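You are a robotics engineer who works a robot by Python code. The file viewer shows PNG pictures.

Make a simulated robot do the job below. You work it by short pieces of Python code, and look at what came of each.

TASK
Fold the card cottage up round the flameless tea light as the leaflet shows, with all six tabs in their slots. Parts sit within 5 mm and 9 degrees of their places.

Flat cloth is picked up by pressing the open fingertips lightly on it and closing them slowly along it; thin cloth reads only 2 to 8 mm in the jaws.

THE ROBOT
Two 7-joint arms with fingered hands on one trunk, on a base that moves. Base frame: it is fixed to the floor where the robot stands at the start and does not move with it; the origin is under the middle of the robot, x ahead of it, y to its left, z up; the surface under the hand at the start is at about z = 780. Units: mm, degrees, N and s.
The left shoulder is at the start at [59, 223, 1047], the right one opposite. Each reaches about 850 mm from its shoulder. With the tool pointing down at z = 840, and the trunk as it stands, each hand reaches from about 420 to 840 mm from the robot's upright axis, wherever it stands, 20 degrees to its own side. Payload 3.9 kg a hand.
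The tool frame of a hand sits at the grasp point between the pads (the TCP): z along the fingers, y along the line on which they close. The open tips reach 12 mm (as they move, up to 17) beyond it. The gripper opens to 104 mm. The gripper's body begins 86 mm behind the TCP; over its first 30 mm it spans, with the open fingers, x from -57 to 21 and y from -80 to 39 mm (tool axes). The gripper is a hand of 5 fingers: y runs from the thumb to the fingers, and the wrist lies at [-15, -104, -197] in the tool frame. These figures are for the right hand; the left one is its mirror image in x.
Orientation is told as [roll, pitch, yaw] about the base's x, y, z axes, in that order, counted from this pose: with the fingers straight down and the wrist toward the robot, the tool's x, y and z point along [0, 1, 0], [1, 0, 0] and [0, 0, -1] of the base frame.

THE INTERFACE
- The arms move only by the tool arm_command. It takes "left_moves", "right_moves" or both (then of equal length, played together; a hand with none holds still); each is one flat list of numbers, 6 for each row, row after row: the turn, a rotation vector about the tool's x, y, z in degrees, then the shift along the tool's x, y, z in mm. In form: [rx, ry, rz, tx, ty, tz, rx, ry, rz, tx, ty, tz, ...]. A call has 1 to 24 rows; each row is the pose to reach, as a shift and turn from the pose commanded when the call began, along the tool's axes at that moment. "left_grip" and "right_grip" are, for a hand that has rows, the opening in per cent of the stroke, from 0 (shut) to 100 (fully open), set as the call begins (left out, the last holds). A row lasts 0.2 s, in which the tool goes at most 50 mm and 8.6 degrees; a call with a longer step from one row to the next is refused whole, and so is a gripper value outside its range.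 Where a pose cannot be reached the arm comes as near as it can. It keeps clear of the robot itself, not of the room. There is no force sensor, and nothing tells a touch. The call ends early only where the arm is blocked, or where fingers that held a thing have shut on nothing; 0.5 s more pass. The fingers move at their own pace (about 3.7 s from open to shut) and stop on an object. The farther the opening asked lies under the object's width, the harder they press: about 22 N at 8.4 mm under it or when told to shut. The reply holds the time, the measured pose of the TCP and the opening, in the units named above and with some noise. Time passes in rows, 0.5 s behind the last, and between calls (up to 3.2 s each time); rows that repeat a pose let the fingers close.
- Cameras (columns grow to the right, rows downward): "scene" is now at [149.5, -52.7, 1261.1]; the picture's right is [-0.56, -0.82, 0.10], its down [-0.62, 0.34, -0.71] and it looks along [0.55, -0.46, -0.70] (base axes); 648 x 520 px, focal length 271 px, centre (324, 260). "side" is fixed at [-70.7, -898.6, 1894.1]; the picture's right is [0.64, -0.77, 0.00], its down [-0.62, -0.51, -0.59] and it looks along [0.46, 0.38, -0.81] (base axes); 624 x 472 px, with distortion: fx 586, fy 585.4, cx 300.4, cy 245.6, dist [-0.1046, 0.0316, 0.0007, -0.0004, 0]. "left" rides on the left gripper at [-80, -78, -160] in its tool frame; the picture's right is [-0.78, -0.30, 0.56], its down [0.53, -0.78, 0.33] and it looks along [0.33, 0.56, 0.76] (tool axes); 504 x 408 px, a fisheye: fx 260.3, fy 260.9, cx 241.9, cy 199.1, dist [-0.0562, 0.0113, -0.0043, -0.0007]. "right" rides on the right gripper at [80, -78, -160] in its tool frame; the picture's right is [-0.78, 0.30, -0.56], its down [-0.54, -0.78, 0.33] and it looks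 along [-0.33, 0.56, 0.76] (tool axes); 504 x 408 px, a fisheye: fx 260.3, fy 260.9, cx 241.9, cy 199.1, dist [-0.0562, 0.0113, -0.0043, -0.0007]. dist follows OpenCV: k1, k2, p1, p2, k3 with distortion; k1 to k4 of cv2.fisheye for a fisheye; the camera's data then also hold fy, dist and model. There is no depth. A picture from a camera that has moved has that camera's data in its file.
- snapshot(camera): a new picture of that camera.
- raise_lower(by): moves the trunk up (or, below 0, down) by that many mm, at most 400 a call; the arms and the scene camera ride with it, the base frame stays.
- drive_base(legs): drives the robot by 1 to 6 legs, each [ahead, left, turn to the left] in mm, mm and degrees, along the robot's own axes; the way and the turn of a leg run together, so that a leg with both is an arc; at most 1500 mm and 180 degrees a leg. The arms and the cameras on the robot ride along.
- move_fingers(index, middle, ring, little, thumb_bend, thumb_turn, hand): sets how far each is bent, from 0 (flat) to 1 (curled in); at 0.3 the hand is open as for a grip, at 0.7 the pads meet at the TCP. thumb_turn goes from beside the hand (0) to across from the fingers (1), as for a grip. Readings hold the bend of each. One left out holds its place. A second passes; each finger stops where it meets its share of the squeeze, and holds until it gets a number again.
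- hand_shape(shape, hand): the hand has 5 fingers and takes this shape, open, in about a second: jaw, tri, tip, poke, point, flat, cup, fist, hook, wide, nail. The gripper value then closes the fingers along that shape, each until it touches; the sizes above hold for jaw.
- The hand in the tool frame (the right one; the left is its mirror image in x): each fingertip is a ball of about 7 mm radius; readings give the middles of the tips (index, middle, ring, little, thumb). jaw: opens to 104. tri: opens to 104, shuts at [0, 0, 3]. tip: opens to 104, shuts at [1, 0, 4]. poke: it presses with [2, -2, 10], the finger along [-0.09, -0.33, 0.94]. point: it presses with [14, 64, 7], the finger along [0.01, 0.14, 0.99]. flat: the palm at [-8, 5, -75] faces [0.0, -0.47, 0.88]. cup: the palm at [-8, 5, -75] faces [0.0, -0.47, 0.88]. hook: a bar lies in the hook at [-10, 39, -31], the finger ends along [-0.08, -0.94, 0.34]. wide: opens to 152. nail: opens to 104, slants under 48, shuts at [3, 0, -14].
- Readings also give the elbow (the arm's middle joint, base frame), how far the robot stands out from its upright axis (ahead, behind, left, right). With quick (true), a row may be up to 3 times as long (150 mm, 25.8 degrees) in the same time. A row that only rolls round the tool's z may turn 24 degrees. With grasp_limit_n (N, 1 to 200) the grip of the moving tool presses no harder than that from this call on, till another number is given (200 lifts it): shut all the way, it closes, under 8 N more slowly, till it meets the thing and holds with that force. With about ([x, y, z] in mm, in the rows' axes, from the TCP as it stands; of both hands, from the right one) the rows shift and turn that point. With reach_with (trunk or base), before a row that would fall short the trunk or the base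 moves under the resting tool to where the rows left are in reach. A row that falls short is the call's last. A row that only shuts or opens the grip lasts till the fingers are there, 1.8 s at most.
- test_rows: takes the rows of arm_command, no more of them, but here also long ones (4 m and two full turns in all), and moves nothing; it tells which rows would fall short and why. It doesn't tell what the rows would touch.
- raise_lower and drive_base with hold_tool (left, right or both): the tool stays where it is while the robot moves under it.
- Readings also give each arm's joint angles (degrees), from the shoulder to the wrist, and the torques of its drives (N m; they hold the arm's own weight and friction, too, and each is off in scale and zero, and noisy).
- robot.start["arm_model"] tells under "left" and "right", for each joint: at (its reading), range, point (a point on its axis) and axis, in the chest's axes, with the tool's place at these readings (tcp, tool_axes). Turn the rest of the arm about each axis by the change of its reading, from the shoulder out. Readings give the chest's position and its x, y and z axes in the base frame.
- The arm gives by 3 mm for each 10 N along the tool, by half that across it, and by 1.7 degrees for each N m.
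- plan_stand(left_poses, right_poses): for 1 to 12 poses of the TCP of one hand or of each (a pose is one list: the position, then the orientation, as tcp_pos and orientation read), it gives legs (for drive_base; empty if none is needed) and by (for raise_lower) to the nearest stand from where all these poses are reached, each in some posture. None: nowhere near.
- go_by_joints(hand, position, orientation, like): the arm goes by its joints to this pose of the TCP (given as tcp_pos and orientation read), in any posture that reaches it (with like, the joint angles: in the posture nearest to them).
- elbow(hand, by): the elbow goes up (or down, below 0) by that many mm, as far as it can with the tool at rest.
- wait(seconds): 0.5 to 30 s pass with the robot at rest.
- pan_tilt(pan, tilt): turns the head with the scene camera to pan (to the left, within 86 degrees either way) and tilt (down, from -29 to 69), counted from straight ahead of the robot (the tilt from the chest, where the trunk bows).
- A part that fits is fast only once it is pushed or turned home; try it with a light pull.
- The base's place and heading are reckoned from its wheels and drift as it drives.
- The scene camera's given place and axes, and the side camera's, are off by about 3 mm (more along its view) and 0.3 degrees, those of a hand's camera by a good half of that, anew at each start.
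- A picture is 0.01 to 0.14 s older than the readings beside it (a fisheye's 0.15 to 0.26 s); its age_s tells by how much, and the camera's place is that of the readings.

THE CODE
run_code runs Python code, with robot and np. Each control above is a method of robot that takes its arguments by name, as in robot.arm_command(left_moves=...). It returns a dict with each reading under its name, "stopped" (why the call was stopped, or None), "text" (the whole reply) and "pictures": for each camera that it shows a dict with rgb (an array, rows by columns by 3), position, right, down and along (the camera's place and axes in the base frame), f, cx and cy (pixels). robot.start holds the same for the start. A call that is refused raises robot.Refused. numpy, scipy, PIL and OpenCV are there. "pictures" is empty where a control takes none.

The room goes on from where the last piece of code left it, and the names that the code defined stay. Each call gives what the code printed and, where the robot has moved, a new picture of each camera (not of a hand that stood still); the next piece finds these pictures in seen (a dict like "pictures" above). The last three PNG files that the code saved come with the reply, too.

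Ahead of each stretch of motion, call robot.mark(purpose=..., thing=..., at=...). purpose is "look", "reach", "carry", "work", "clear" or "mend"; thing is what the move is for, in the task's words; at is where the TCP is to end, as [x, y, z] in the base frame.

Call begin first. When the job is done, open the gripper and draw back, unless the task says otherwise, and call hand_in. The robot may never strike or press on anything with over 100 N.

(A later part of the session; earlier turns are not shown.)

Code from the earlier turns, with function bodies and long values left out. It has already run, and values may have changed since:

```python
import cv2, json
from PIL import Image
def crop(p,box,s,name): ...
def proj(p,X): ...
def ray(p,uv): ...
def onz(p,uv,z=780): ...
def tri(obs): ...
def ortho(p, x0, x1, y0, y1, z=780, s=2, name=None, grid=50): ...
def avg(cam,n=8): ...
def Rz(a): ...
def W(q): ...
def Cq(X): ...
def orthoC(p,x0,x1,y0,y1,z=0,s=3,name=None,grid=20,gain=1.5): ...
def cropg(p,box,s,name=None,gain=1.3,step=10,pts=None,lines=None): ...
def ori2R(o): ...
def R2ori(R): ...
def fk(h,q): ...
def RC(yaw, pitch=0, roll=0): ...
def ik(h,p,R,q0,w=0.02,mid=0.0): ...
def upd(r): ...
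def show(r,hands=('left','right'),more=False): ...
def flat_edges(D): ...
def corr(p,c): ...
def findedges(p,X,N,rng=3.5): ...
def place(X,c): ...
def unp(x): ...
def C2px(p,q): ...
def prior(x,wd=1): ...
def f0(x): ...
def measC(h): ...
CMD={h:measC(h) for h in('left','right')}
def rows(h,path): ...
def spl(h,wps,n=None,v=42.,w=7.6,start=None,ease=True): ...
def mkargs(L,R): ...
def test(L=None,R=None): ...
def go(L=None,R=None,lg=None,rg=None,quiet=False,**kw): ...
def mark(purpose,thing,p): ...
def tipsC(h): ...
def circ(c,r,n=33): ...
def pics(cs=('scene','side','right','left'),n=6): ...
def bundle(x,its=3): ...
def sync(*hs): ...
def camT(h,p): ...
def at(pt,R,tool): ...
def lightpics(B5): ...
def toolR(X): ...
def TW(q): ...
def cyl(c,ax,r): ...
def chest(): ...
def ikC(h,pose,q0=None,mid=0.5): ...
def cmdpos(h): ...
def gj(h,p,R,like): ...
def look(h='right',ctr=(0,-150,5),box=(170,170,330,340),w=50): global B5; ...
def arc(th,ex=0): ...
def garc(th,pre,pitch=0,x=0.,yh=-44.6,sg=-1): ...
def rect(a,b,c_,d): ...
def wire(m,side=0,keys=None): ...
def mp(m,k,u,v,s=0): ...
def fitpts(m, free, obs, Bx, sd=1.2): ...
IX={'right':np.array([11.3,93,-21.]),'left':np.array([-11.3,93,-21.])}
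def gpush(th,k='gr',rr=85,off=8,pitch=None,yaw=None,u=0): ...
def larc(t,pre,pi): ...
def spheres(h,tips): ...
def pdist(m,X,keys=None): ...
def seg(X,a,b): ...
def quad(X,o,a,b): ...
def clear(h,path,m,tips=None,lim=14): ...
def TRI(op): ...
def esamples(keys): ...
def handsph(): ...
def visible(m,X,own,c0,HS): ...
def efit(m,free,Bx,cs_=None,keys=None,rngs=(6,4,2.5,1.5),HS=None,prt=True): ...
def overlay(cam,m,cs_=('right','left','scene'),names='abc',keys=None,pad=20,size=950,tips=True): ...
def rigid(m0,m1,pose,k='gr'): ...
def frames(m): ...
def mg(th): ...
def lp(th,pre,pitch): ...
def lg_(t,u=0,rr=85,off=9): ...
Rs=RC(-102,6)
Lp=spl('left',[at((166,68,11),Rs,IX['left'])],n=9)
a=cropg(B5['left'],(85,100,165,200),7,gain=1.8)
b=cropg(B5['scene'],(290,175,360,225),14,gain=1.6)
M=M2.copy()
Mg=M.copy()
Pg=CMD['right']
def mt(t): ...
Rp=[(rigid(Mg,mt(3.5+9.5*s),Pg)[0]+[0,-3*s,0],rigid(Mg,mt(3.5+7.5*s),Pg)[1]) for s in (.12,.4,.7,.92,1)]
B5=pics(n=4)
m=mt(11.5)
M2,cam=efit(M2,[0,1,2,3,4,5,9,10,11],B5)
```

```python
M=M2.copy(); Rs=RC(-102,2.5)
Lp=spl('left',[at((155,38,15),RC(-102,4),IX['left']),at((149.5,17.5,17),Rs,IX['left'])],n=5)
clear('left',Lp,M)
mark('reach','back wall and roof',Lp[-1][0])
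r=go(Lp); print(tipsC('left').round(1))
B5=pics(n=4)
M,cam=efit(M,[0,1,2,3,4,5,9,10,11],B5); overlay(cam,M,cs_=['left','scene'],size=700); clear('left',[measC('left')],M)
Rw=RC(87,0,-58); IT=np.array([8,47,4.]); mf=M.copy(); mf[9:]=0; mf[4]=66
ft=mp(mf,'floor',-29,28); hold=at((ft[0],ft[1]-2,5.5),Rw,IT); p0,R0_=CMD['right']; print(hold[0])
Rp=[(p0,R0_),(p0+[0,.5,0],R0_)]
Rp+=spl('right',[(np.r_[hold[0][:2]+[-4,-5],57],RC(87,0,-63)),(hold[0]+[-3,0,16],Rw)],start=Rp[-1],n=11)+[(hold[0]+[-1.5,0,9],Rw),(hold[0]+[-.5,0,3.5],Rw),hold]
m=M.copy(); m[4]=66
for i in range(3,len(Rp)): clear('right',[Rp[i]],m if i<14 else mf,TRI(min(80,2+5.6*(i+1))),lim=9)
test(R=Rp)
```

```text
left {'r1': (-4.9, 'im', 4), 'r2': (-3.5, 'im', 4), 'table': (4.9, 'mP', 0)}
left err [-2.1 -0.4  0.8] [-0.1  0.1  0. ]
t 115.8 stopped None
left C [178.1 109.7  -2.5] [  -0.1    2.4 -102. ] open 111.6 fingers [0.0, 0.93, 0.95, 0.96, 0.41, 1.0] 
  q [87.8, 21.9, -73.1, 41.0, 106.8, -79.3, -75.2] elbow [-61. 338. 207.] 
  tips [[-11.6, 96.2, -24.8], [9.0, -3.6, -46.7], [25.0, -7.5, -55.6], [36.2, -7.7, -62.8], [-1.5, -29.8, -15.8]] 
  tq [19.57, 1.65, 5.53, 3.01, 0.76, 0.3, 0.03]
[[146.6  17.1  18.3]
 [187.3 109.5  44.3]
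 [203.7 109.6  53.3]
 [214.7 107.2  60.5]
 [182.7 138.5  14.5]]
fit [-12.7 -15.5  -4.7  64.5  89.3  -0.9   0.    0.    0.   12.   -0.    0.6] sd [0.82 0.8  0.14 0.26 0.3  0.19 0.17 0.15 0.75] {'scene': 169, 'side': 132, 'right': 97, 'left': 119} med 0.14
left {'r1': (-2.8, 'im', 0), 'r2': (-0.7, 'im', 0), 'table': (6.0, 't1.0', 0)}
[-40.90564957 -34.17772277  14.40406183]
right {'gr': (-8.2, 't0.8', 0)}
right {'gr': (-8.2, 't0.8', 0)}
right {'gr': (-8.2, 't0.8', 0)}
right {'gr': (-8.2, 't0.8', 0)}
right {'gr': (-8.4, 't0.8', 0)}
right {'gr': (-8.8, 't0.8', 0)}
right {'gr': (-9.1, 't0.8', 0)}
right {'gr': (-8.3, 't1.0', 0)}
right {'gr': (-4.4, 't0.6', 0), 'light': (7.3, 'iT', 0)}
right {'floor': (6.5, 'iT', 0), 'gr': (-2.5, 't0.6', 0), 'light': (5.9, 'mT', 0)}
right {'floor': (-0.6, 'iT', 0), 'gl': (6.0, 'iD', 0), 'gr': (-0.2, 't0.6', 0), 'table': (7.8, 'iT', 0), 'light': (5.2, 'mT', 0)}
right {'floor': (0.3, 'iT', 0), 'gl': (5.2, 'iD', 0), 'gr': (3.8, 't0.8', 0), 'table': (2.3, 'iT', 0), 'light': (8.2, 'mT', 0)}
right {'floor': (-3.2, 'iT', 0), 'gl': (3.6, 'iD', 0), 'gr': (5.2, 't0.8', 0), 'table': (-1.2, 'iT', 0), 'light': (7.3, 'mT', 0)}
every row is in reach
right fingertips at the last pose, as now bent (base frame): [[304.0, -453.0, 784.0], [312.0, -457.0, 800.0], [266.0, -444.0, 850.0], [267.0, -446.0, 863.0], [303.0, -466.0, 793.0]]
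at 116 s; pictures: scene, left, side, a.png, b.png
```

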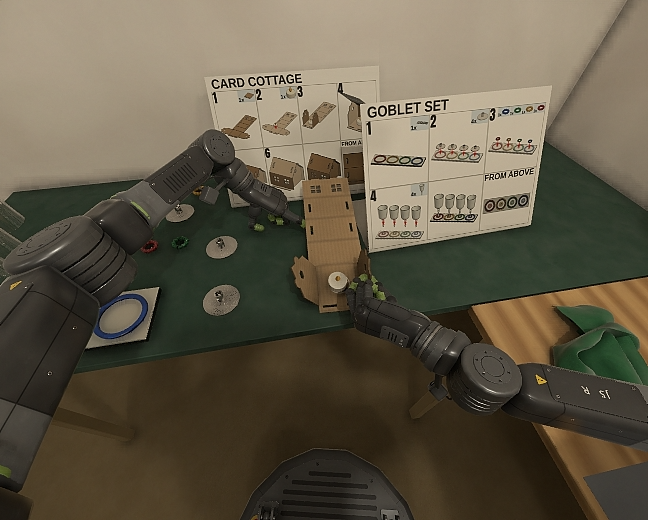

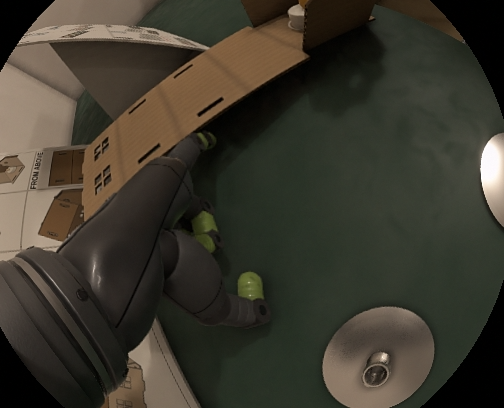

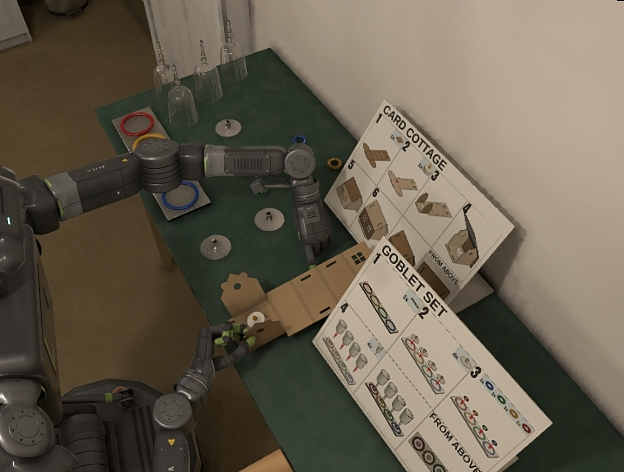

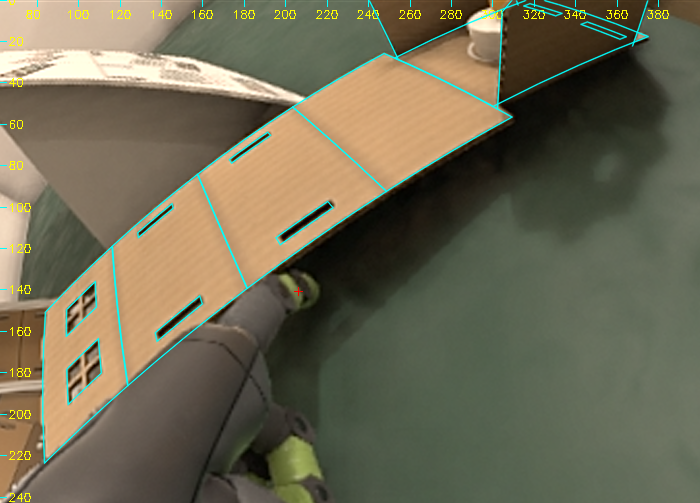

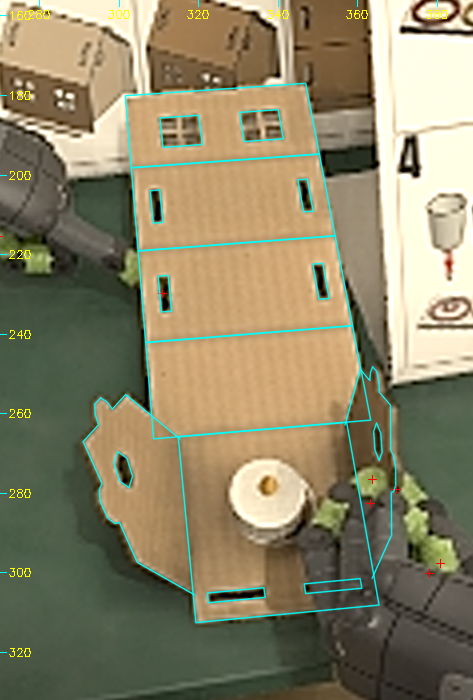

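```python
Rp=[(p0,R0_),(p0+[0,-1,0],R0_)]
Rp+=spl('right',[((-54,-60,60),RC(87,0,-68)),((-52,-52,42),RC(87,0,-60))],start=Rp[-1],n=10,ease=False)+[(hold[0]+[-8,-11,18],Rw),(hold[0]+[-4,-5,11],Rw),(hold[0]+[-2,-2,5],Rw),(hold[0]+[-1,-1,1.5],Rw),(hold[0]+[-1,-1,0],Rw)]
for i in range(3,len(Rp)): clear('right',[Rp[i]],m if i<14 else mf,TRI(min(80,2+5.6*(i+1))),lim=9)
test(R=Rp)
```

```text
right {'gr': (-6.1, 't1.0', 0)}
right {'gr': (-9.5, 't1.0', 0)}
right {'gr': (-6.2, 't1.0', 0)}
right {'gr': (-3.0, 't1.0', 0)}
right {'gr': (0.3, 't1.0', 0)}
right {'gr': (3.6, 't1.0', 0)}
right {'gr': (6.4, 't1.0', 0)}
right {'gr': (8.8, 't1.0', 0)}
right {'light': (8.9, 'iT', 0)}
right {'gr': (6.5, 't0.6', 0), 'light': (5.1, 'mT', 0)}
right {'floor': (1.8, 'iT', 0), 'gr': (3.8, 't0.6', 0), 'light': (2.7, 'mT', 0)}
right {'floor': (1.8, 'iT', 0), 'gl': (7.8, 'iD', 0), 'gr': (5.1, 't0.8', 0), 'table': (3.8, 'iT', 0), 'light': (8.0, 'mT', 0)}
right {'floor': (-1.7, 'iT', 0), 'gl': (5.3, 'iD', 0), 'gr': (5.6, 't0.8', 0), 'table': (0.3, 'iT', 0), 'light': (7.2, 'mT', 0)}
right {'floor': (-3.2, 'iT', 0), 'gl': (4.6, 'iD', 0), 'gr': (6.2, 't0.8', 0), 'table': (-1.2, 'iT', 0), 'light': (7.1, 'mT', 0)}
every row is in reach
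right fingertips at the last pose, as now bent (base frame): [[303.0, -454.0, 784.0], [311.0, -457.0, 800.0], [265.0, -444.0, 850.0], [266.0, -447.0, 863.0], [302.0, -467.0, 793.0]]
at 116 s; pictures: scene, side
```

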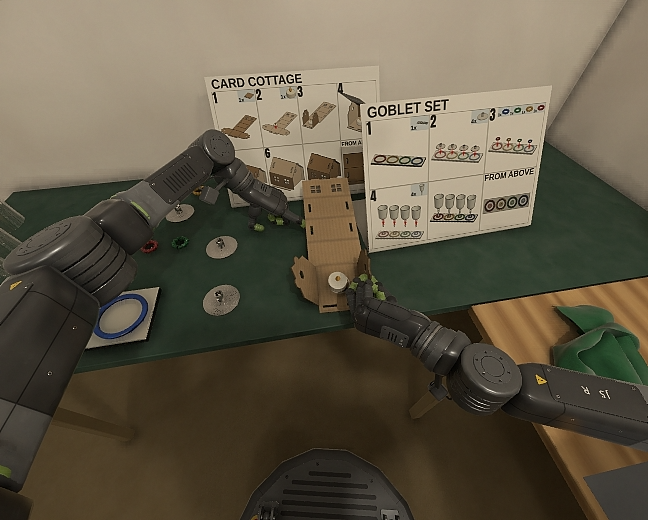

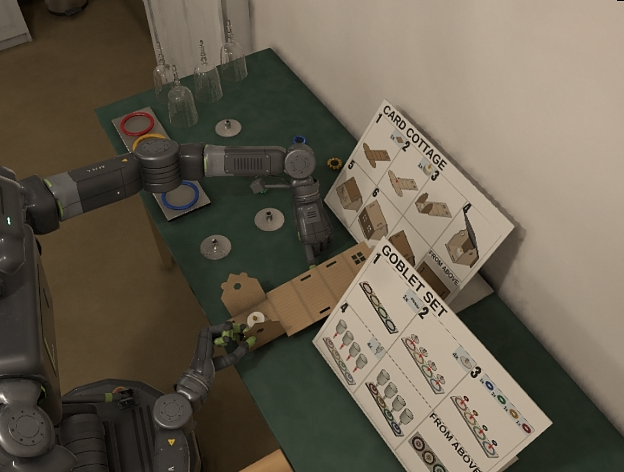

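```python
mark('reach','card cottage floor',hold[0])
r=go(R=Rp[:12],rg=77); print(tipsC('right').round(1))
B5=pics(n=4); m=M.copy(); m[4]=66; m[1]+=4
M2,cam=efit(m,[0,1,2,3,4,5,9,10],B5,rngs=(10,8,6,4,2.5,1.5)); overlay(cam,M2,size=700)
```

```text
right err [-0.4 -0.2  0.5] [-0.2  0.2  0. ]
t 120.3 stopped None
right C [-52.4 -52.2  42.5] [-59.8   0.2  87. ] open 81.3 tri [0.39, 0.39, 0.95, 0.96, 0.38, 0.99] 
  q [76.1, 53.7, -90.3, 134.8, 12.5, -36.1, -9.5] elbow [-349. -422.  182.] 
  tips [[9.2, 47.3, 4.1], [-9.2, 46.7, 3.6], [-24.9, -7.0, -55.7], [-35.6, -9.1, -61.0], [1.2, -47.6, 2.7]] 
  tq [10.13, 1.09, 5.39, 3.27, -0.69, 0.4, 0.05]
[[-51.   -4.9  32.3]
 [-42.2  -5.9  48.5]
 [-88.3 -57.2  92.1]
 [-87.6 -59.3 104. ]
 [-53.1 -99.8  40.3]]
fit [-19.8 -10.1  -1.   54.2  78.7  12.    0.    0.    0.    3.5   4.1   0.6] sd [1.12 1.07 0.2  0.46 0.66 0.55 0.41 0.27] {'scene': 52, 'side': 33, 'right': 44, 'left': 34} med 0.34
at 120 s; pictures: scene, right, side, a.png, b.png, c.png
```

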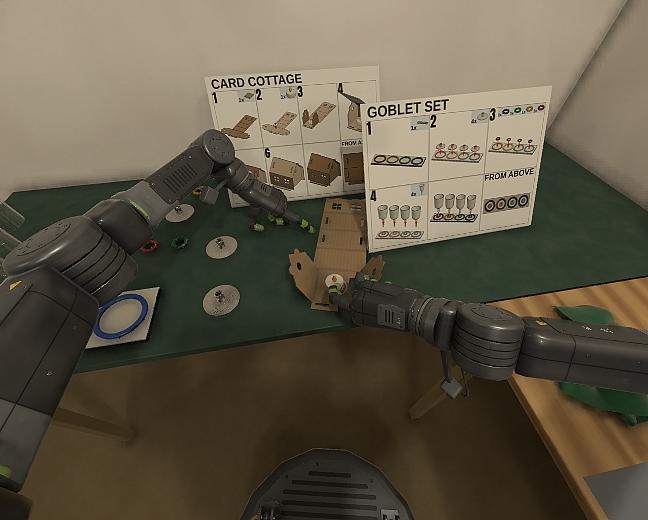

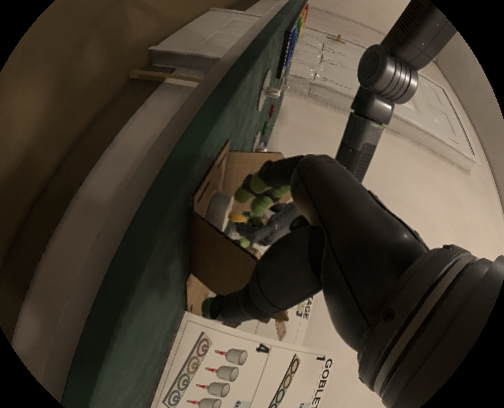

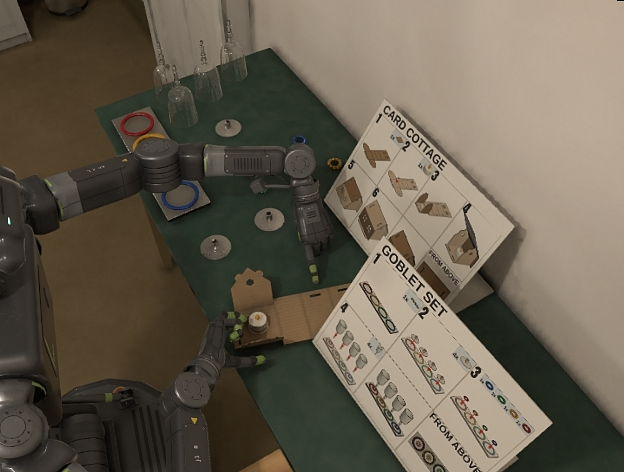

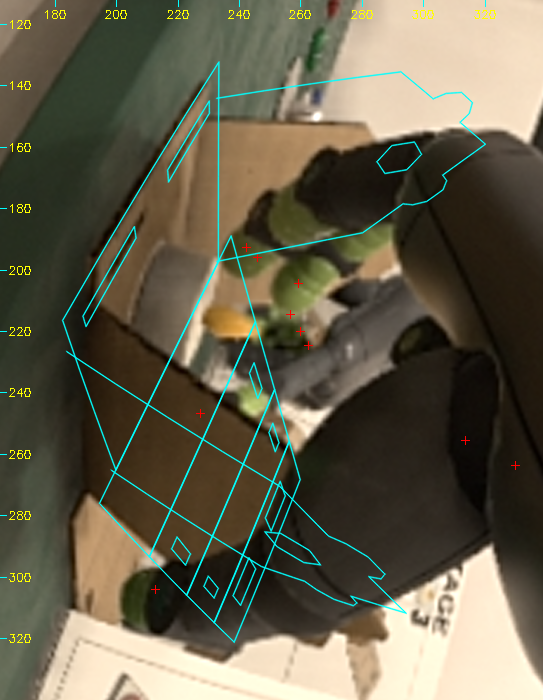

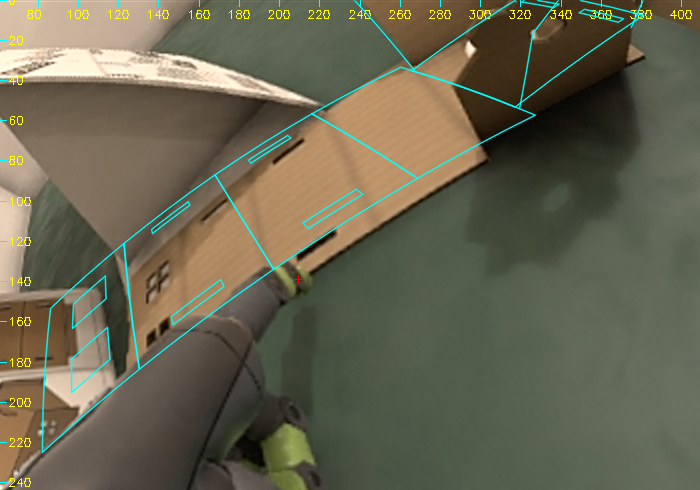

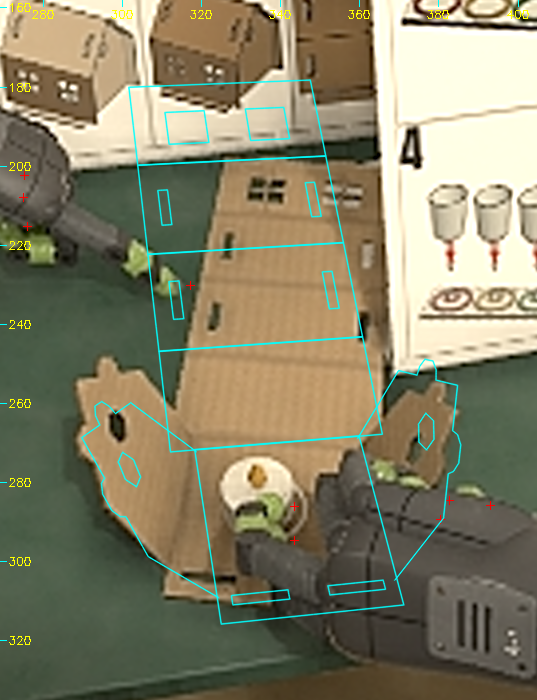

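```python
m=np.array([-10,-12,-16,65,66,0,0,0,0,0,0,0.])
M,cam=efit(m,[0,1,2,3,4],B5,rngs=(10,8,6,4,2.5,1.5))
M2,cam=efit(M,[0,1,2,3,4,5,9,10],B5); overlay(cam,M2,cs_=['scene'],size=700)
def floorview(cam,m,cs_=('side','scene','right','left'),name='b.png'):
    o,u,v,n=frames(m)['floor']; ims=[]
    for c in cs_:
        col=[]
        for z in(1,17.7):
            g=np.arange(30,-30,-1/5.5); A,Bq=np.meshgrid(g,g,indexing='ij'); q=proj(cam[c],W(o+A[...,None]*u+Bq[...,None]*v+z*n)).astype(np.float32)
            im=np.clip(cv2.remap(cam[c]['rgbf'].astype(np.float32),q[...,0],q[...,1],cv2.INTER_CUBIC)*1.25,0,255).astype(np.uint8)
            cv2.circle(im,(165,165),int((19 if z>2 else 21.5)*5.5),(0,255,255),1); cv2.drawMarker(im,(165,165),(0,255,255),cv2.MARKER_CROSS,8,1); col.append(im)
        ims.append(np.vstack(col))
    Image.fromarray(np.hstack(ims)).save(name)
floorview(cam,M2,('side','scene','right'))
```

```text
fit [-12.4  -7.2 -17.6  63.7  67.1   0.    0.    0.    0.    0.    0.    0. ] sd [0.86 0.74 0.15 0.28 0.3 ] {'scene': 150, 'side': 99, 'right': 70, 'left': 107} med 0.16
fit [-12.6  -9.9 -17.7  64.2  66.3   0.1   0.    0.    0.    0.2  -1.1   0. ] sd [0.87 0.84 0.14 0.32 0.35 0.21 0.2  0.16] {'scene': 152, 'side': 100, 'right': 74, 'left': 106} med 0.14
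at 120 s; pictures: a.png, b.png
```

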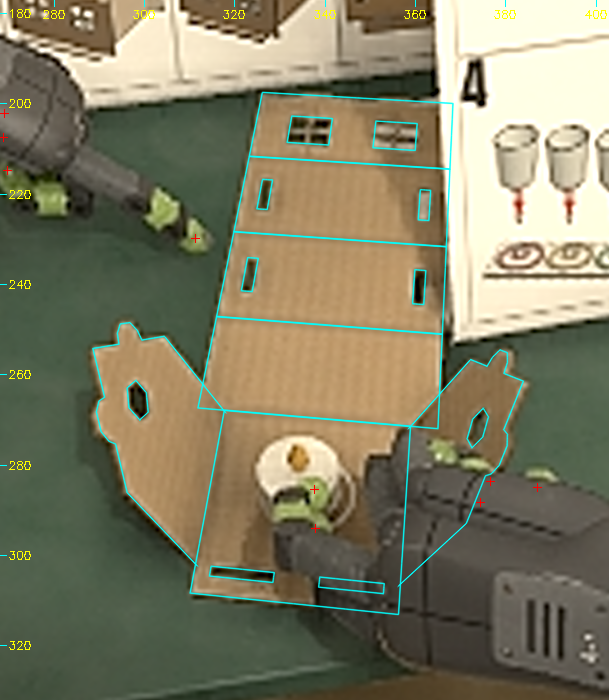

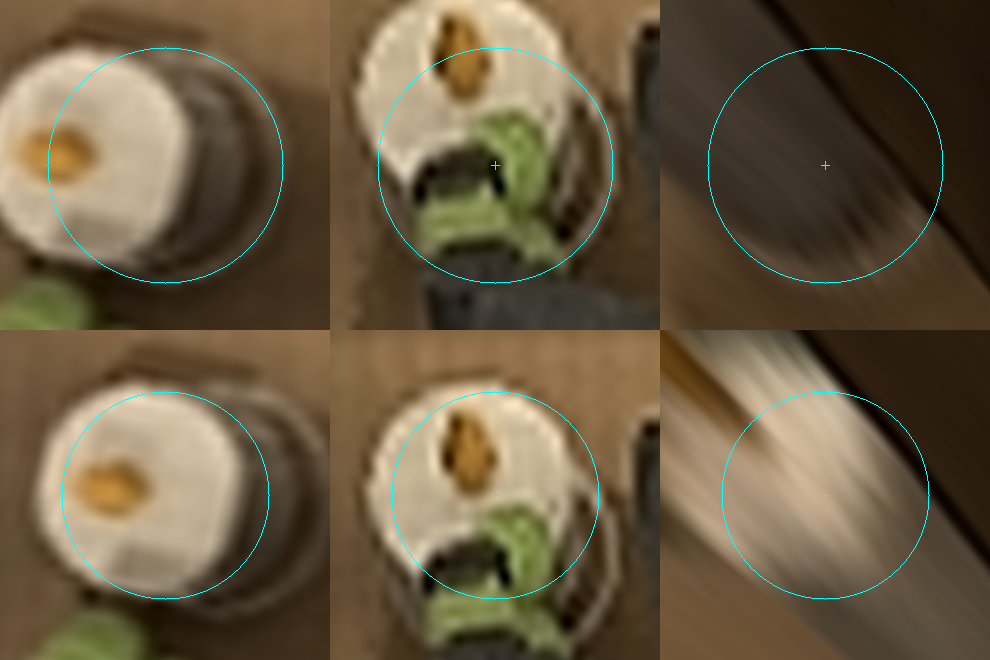

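```python
M=M2.copy(); M[5]=0; M[9:]=0
g=mp(M,'gr',-21,57); Rq=RC(75,0,-62); pin=at(g+[0,3,1],Rq,[0,0,3.5]); print(g,pin[0])
Rp=spl('right',[pin],n=5); clear('right',Rp,M)
sl=mp(M,'r1',32,45); Rd=RC(-92,9); print(sl)
Lp=spl('left',[at((sl[0]+1.5,sl[1],15),Rd,IX['left'])],n=9)+[at((sl[0]+1.5,sl[1],z),Rd,IX['left']) for z in(12,9,7,5.5,5.5)]
test(Lp,Rp)
mark('mend','card cottage',pin[0])
r=go(Lp,Rp,rg=0); print(tipsC('left').round(1)[0],tipsC('right').round(1))
B5=pics(n=3)
M2,cam=efit(M,[0,1,2,3,4,10],B5,rngs=(8,6,4,2.5,1.5)); overlay(cam,M2,cs_=['left'],size=700); print(mp(M2,'r1',32,45))
```

```text
[-53.25173956 -68.17591711  53.19524514] [-56.23675615 -64.37608432  55.83839561]
right {'gr': (7.5, 'rD', 0)}
[131.20825214  -8.51105258   1.        ]
every row is in reach
left fingertips at the last pose, as now bent (base frame): [[477.0, -492.0, 787.0], [532.0, -411.0, 824.0], [547.0, -416.0, 832.0], [558.0, -420.0, 839.0], [534.0, -379.0, 796.0]]
right fingertips at the last pose, as now bent (base frame): [[308.0, -441.0, 826.0], [315.0, -445.0, 842.0], [246.0, -464.0, 884.0], [245.0, -465.0, 897.0], [256.0, -520.0, 835.0]]
left err [ 0.3 -0.6  1.6] [-0.5  0.2 -0. ]
right err [-0.3  1.5  0.7] [ 0.3 -0.1  0.1]
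t 123.7 stopped None
left C [147.3  89.1  -2.1] [ -0.2   8.5 -92.1] open 112.8 fingers [0.0, 0.93, 0.95, 0.96, 0.41, 1.0] 
  q [87.7, 27.1, -77.1, 61.1, 98.5, -71.8, -49.9] elbow [-63. 363. 209.] 
  tips [[-12.8, 97.0, -26.3], [9.0, -3.6, -46.7], [25.0, -7.5, -55.6], [36.2, -7.7, -62.8], [-1.5, -29.8, -15.8]] 
  tq [17.19, 0.8, 5.67, 2.2, 0.15, 0.35, -0.03]
right C [-56.5 -62.9  56.5] [-62.   -0.3  75.1] open 2.8 tri [0.7, 0.73, 0.98, 0.99, 0.67, 1.0] 
  q [70.4, 50.0, -85.5, 139.8, 3.1, -54.6, -2.1] elbow [-336. -409.  157.] 
  tips [[9.1, 5.7, 3.7], [-11.2, 0.9, -0.1], [-25.6, -7.4, -58.8], [-35.9, -7.9, -65.7], [1.0, -8.6, 1.4]] 
  tq [8.58, 2.57, 3.32, 3.03, -0.12, -0.13, 0.0]
[131.  -10.2   9.6] [[-56.  -57.   46.8]
 [-51.3 -63.4  66.4]
 [-97.  -60.  106.7]
 [-98.4 -60.2 119. ]
 [-58.  -71.4  54.9]]
fit [-13.6 -11.2 -17.1  64.5  71.    0.    0.    0.    0.    0.   -1.1   0. ] sd [0.73 0.83 0.14 0.23 0.32 0.17] {'scene': 154, 'side': 101, 'right': 96, 'left': 126} med 0.16
[130.19823339  -8.35920532  -0.73985839]
at 124 s; pictures: scene, right, left, side, a.png
```

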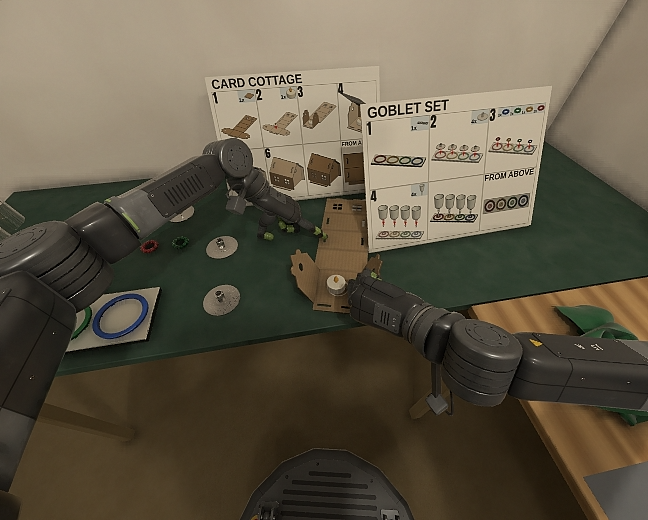

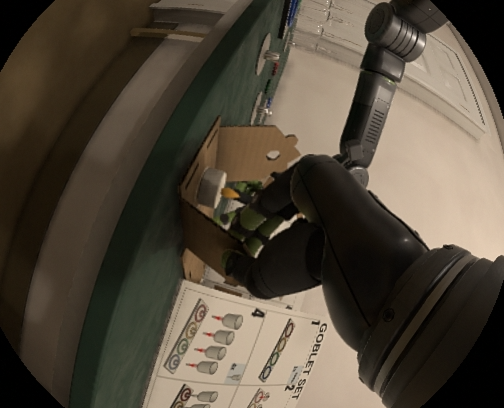

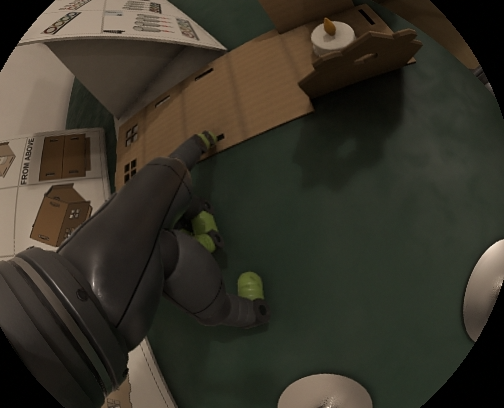

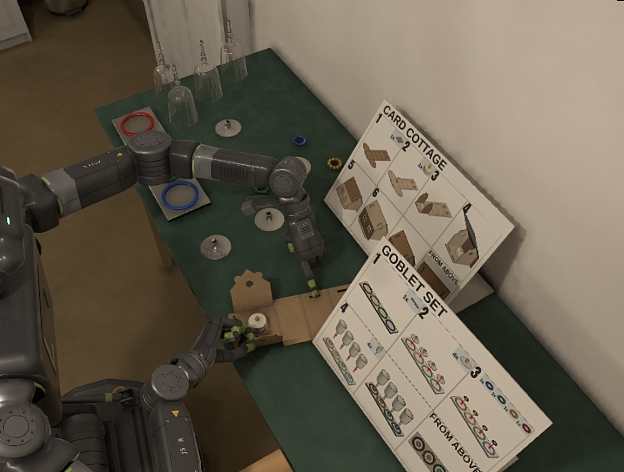

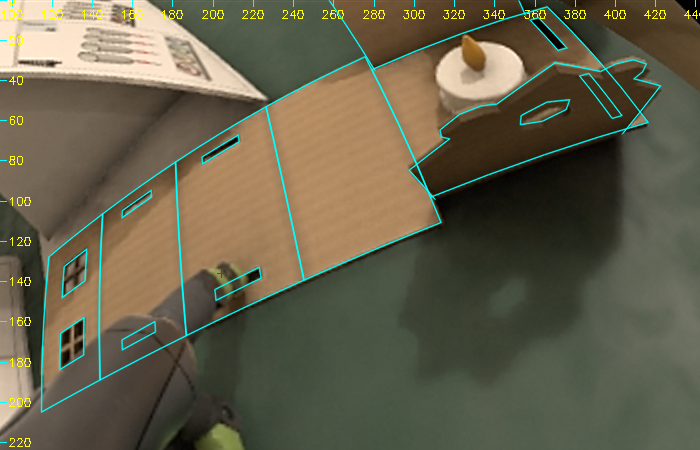

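```python
M=M2.copy(); M[10]=0; Mg=M.copy(); Pg=CMD['right']; Pl=CMD['left']; Mt=M.copy(); Mt[:3]=[-8,-3,0]
ss=[0,.08,.25,.47,.69,.87,.97,1]
Rp=[(rigid(Mg,Mg+(Mt-Mg)*s,Pg)[0]+[0,0,1.6*(1-s)+.4],rigid(Mg,Mg+(Mt-Mg)*s,Pg)[1]) for s in ss]
Lp=[(Pl[0]+mp(Mg+(Mt-Mg)*s,'r1',32,45)-mp(Mg,'r1',32,45),Pl[1]) for s in ss]
mark('mend','card cottage',Rp[-1][0])
r=go(Lp,Rp)
B5=pics(n=3)
M2,cam=efit(Mt,[0,1,2,3,4],B5,rngs=(10,8,6,4,2.5,1.5)); overlay(cam,M2,cs_=['left','scene'],size=600)
```

```text
left err [-1.3  0.5  1.3] [-0.1  0.1  0. ]
right err [-0.   1.1  0.9] [ 0.1 -0.3  0. ]
t 125.9 stopped None
left C [144.1 140.5  -2.4] [ -0.1   8.9 -92. ] open 114.6 fingers [0.0, 0.93, 0.95, 0.96, 0.41, 1.0] 
  q [86.3, 34.1, -75.6, 65.9, 98.9, -73.4, -52.0] elbow [-75. 407. 207.] 
  tips [[-12.3, 99.2, -27.1], [9.0, -3.6, -46.7], [25.0, -7.5, -55.6], [36.2, -7.7, -62.8], [-1.5, -29.8, -15.8]] 
  tq [17.86, 1.38, 7.04, 2.58, 0.48, 0.42, 0.07]
right C [-33.1 -65.3  57.1] [-62.3  -0.1  92.1] open 0.6 tri [0.71, 0.72, 1.0, 1.0, 0.67, 1.0] 
  q [82.1, 56.9, -92.8, 130.4, 20.7, -24.1, -17.2] elbow [-356. -431.  208.] 
  tips [[12.5, 1.6, 3.3], [-9.9, 2.9, 2.1], [-24.7, -4.9, -65.8], [-37.1, -5.2, -71.6], [-0.4, -9.0, 2.6]] 
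  tq [9.5, 1.81, 4.62, 1.6, -0.15, 0.16, 0.07]
fit [-14.6 -19.5   0.9  63.8  82.1   0.    0.    0.    0.    0.    0.    0. ] sd [0.95 1.02 0.2  0.29 0.61] {'scene': 71, 'side': 48, 'right': 96, 'left': 92} med 0.14
at 126 s; pictures: scene, right, left, side, a.png, b.png
```

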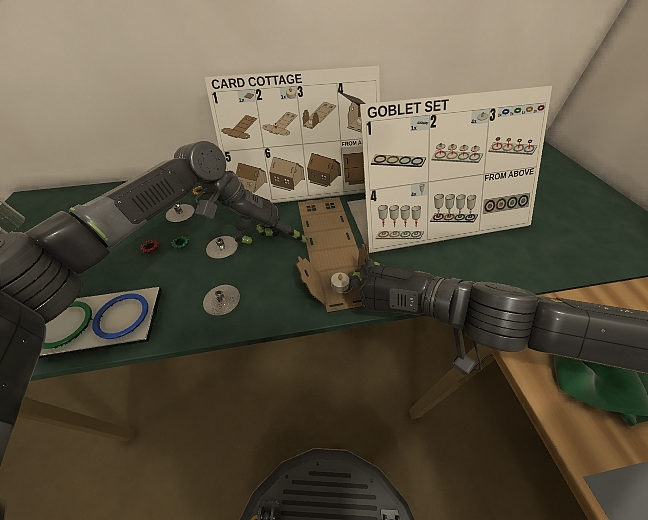

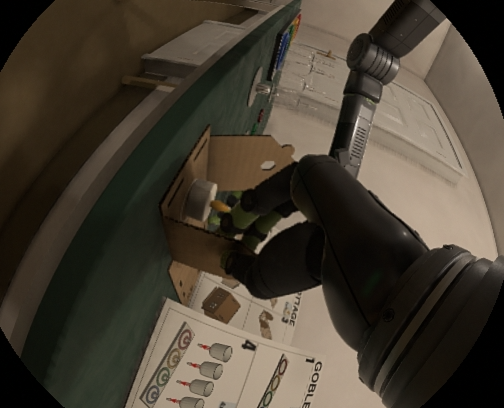

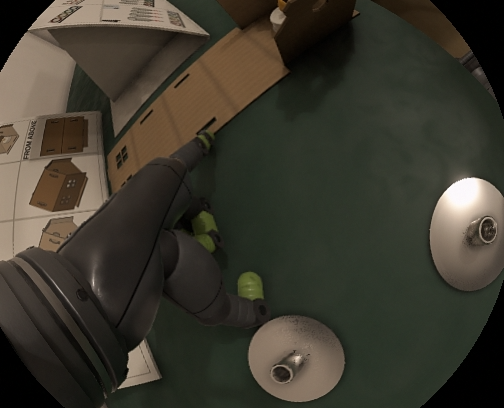

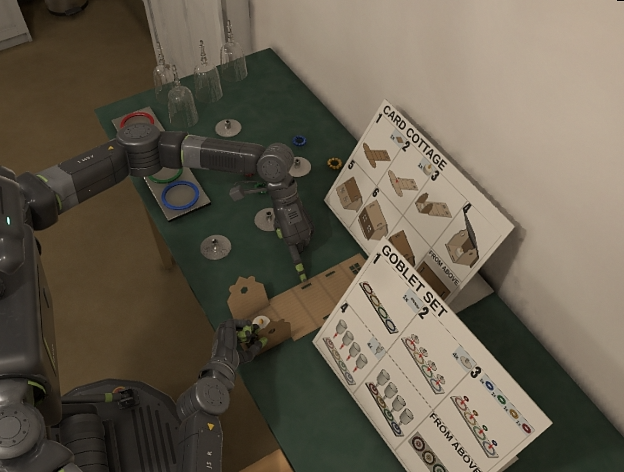

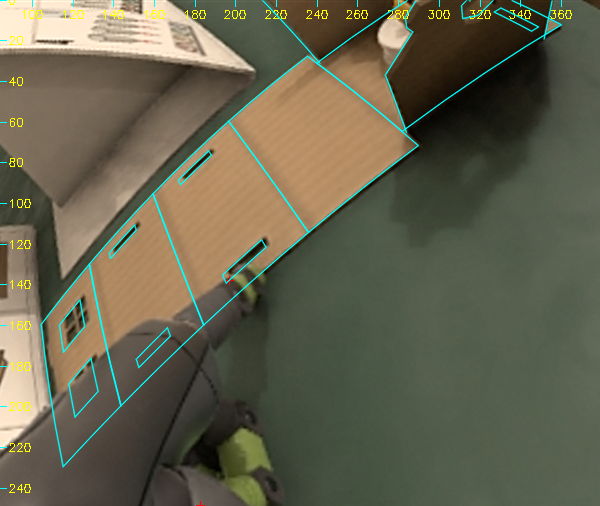

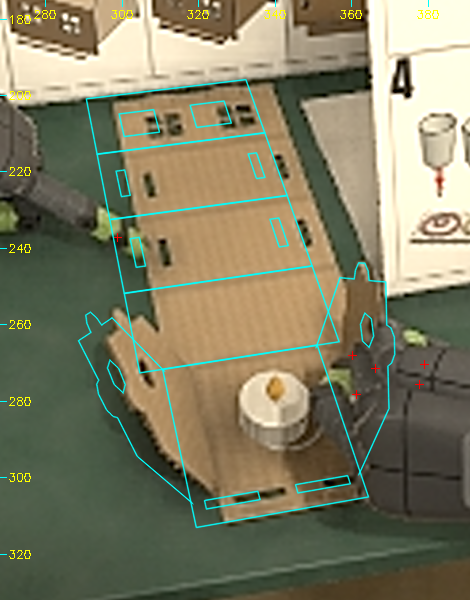

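```python
def fit2(m,free,Bx,first=(10,8,6),**k):
    for g in first: m,_=efit(m,free,Bx,rngs=(g,),prt=False,**k)
    return efit(m,free,Bx,rngs=(5,3,2,1.5),**k)
M,cam=fit2(M2,[0,1,2,3,4],B5,first=(8,6))
Mg=M.copy(); Pg=CMD['right']
def mt(t): m=Mg.copy(); m[9]=t; return m
Rp=[Pg]*3+[(rigid(Mg,mt(10*s),Pg)[0]+[0,0,.5*s],rigid(Mg,mt(12*s),Pg)[1]) for s in (.1,.32,.58,.82,.96,1)]
Rs=RC(-72,5); p0=CMD['left'][0]
Lp=spl('left',[(p0+[6,14,12],RC(-90,8)),at((208,58,14),Rs,IX['left'])],n=9)
clear('left',Lp[3:],mt(10),lim=30); test(Lp,Rp)
mark('work','card cottage floor',Rp[-1][0])
r=go(Lp,Rp)
B5=pics(n=3)
M2,cam=fit2(mt(9),[0,1,2,3,4,9,10],B5); overlay(cam,M2,cs_=['left','scene'],size=600); print(mp(M2,'r2',58,58,-1))
```

```text
fit [ -8.9 -23.3   0.5  63.9  92.1   0.    0.    0.    0.    0.    0.    0. ] sd [0.71 0.8  0.15 0.27 0.32] {'scene': 162, 'side': 121, 'right': 102, 'left': 97} med 0.14
left {'r1': (16.2, 'iD', 0), 'r2': (15.5, 'iD', 0), 'front': (26.1, 'iD', 5), 'table': (6.2, 'mP', 5), 'foot': (28.0, 't0.8', 0)}
every row is in reach
left fingertips at the last pose, as now bent (base frame): [[570.0, -459.0, 798.0], [594.0, -358.0, 825.0], [611.0, -357.0, 834.0], [623.0, -357.0, 841.0], [585.0, -329.0, 796.0]]
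right fingertips at the last pose, as now bent (base frame): [[293.0, -484.0, 829.0], [298.0, -484.0, 851.0], [237.0, -473.0, 884.0], [236.0, -472.0, 897.0], [292.0, -495.0, 841.0]]
left err [ 0.3 -1.2  1.1] [-0.3  0.2 -0.1]
right err [ 0.9 -0.5  1.1] [ 0.2  0.  -0.1]
t 128.2 stopped None
left C [188.3 153.2  -0.9] [ -0.3   4.8 -72.2] open 112.0 fingers [0.0, 0.93, 0.95, 0.96, 0.41, 1.0] 
  q [86.3, 35.4, -75.5, 61.7, 97.0, -64.5, -39.0] elbow [-79. 411. 206.] 
  tips [[-12.8, 96.0, -25.0], [9.0, -3.6, -46.7], [25.0, -7.5, -55.6], [36.2, -7.7, -62.8], [-1.5, -29.8, -15.8]] 
  tq [17.73, 2.62, 6.73, 2.58, 0.27, 0.76, 0.06]
right C [-42.4 -67.   62.6] [-74.    0.1  91.9] open 0.5 tri [0.71, 0.72, 1.0, 1.0, 0.67, 1.0] 
  q [63.8, 59.0, -80.8, 132.9, -2.7, -22.4, -12.8] elbow [-389. -433.  160.] 
  tips [[12.5, 1.6, 3.3], [-7.5, 3.8, 1.3], [-24.7, -4.9, -65.8], [-37.1, -5.2, -71.6], [0.6, -10.3, 1.4]] 
  tq [9.74, 2.95, 5.54, 3.32, -0.58, 0.41, -0.03]
fit [-14.2 -25.8   2.   65.4  90.2   0.    0.    0.    0.    7.4  -1.5   0. ] sd [0.87 0.78 0.17 0.32 0.32 0.14 0.2 ] {'scene': 131, 'side': 126, 'right': 95, 'left': 36} med 0.2
[207.28855722  40.73626704  33.7319806 ]
at 128 s; pictures: scene, right, left, side, a.png, b.png
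```

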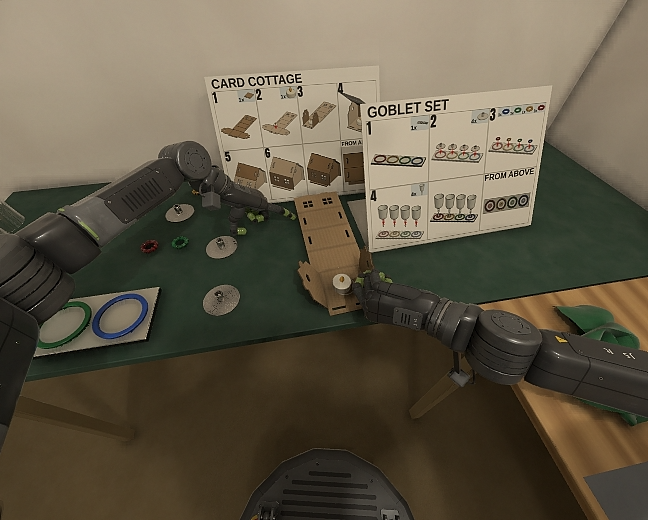

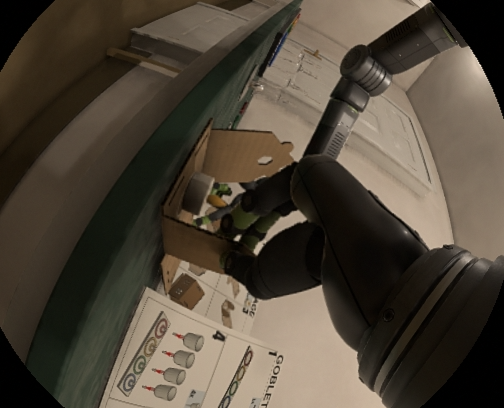

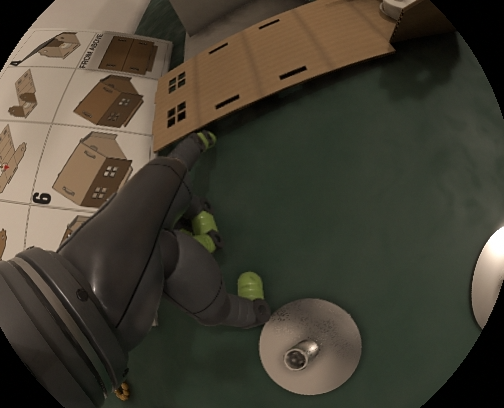

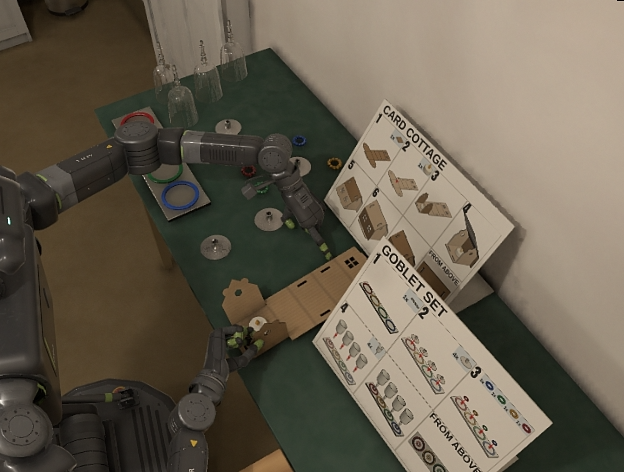

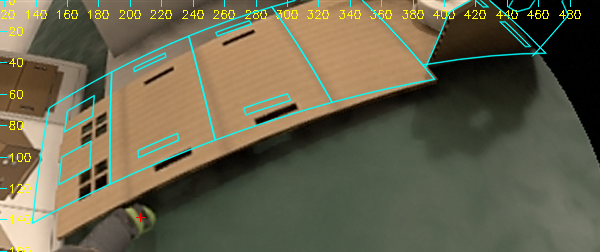

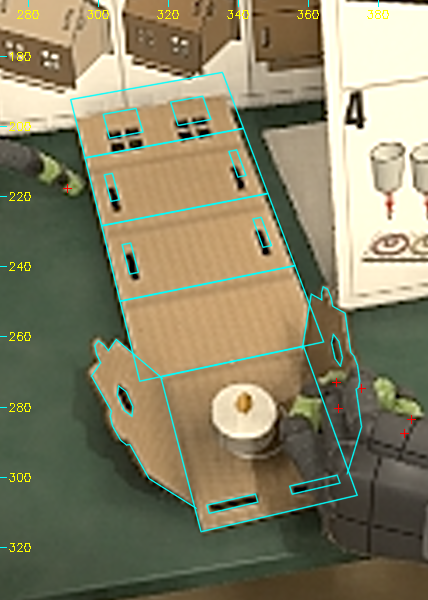

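```python
m=M2.copy(); m[9]=6; m[5]=-2; m[10]=0
M2,cam=fit2(m,[0,1,2,3,4,5,6,9,10,11],B5,first=(8,6)); overlay(cam,M2,cs_=['left','right'],size=700); print(mp(M2,'r2',58,58,-1))
```

```text
fit [-14.1 -26.8   3.1  64.   91.7  -2.    0.4   0.    0.    5.2  -1.3   1.1] sd [1.04 0.86 0.13 0.29 0.36 0.46 0.38 0.22 0.16 0.79] {'scene': 167, 'side': 132, 'right': 94, 'left': 102} med 0.14
[207.54426544  43.81768117  19.36308629]
at 128 s; pictures: a.png, b.png
```

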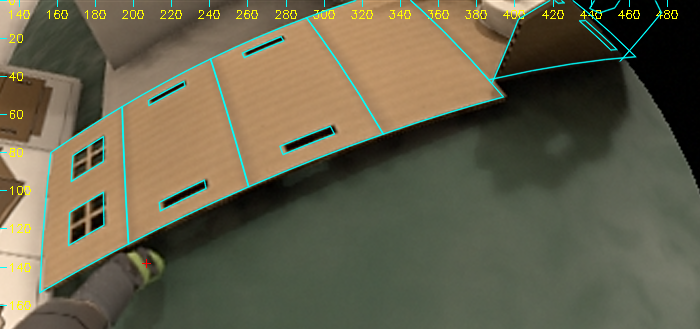

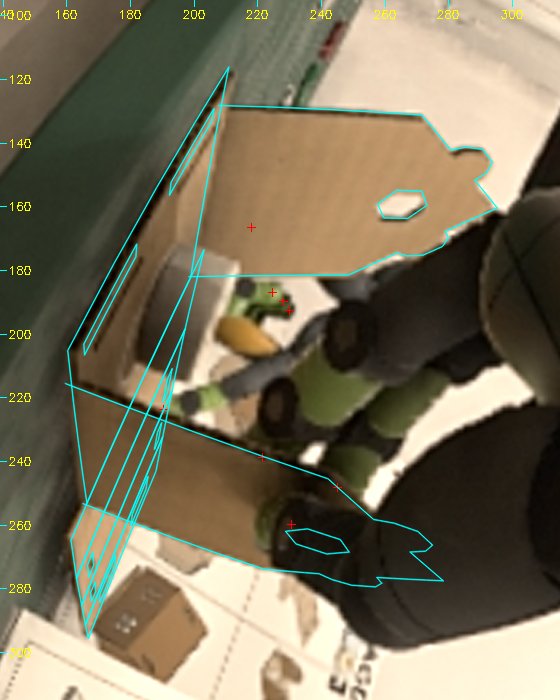

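```python
M=M2.copy(); M[6]=0; Mg=M.copy(); Pg=CMD['right']
Rp=[(rigid(Mg,mt(5.2+5.5*s),Pg)[0]+[0,0,-1.5*min(1,2*s)],rigid(Mg,mt(5.2+7*s),Pg)[1]) for s in (.2,.6,.9,1)]
Lp=[at(p,Rs,IX['left']) for p in [(207,58,13.5),(205,58,13),(204,57,12.5),(204,52,12),(205,42,12),(206,32,12),(206,28,12.5)]]
mark('reach','back wall and roof',Lp[-1][0])
r=go(Lp,Rp); print(tipsC('left').round(1)[0])
B5=pics(n=3); m=mt(10.5); m[5]=-1.5
M2,cam=fit2(m,[0,1,2,3,4,5,9,10,11],B5,first=(8,6)); overlay(cam,M2,cs_=['left','right'],size=700); print(mp(M2,'r2',58,58,-1))
```

```text
left err [-0.6 -0.2  0.2] [-0.3  0.1 -0.2]
right err [ 0.6 -1.2 -0.1] [-0.1  0.3 -0.3]
t 130.0 stopped None
left C [185.5 124.1  -3.3] [ -0.2   4.8 -72.2] open 112.0 fingers [0.0, 0.93, 0.95, 0.96, 0.41, 1.0] 
  q [86.3, 32.2, -75.7, 61.3, 95.1, -63.6, -36.1] elbow [-77. 391. 205.] 
  tips [[-12.8, 96.0, -25.0], [9.0, -3.6, -46.7], [25.0, -7.5, -55.6], [36.2, -7.7, -62.8], [-1.5, -29.8, -15.8]] 
  tq [17.61, 1.91, 6.66, 3.12, 0.33, 0.78, 0.1]
right C [-48.7 -68.   62.1] [-80.6   0.3  91.9] open 0.5 tri [0.71, 0.72, 1.0, 1.0, 0.67, 1.0] 
  q [51.9, 58.6, -72.6, 132.9, -16.6, -19.9, -10.5] elbow [-415. -425.  131.] 
  tips [[10.6, 2.0, 3.2], [-10.0, 3.4, 0.7], [-24.7, -4.9, -65.8], [-37.1, -5.2, -71.6], [0.6, -10.3, 1.4]] 
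  tq [8.23, 4.48, 3.8, 4.1, -0.11, 0.21, 0.04]
[203.3  27.2  13.6]
fit [-13.9 -27.2   3.7  63.8  92.7  -1.3   0.    0.    0.   11.   -0.2  -0.9] sd [0.87 0.86 0.13 0.28 0.3  0.29 0.23 0.16 0.8 ] {'scene': 167, 'side': 132, 'right': 89, 'left': 110} med 0.14
[203.38123166  45.19029752  48.63478626]
at 130 s; pictures: scene, right, left, side, a.png, b.png
```

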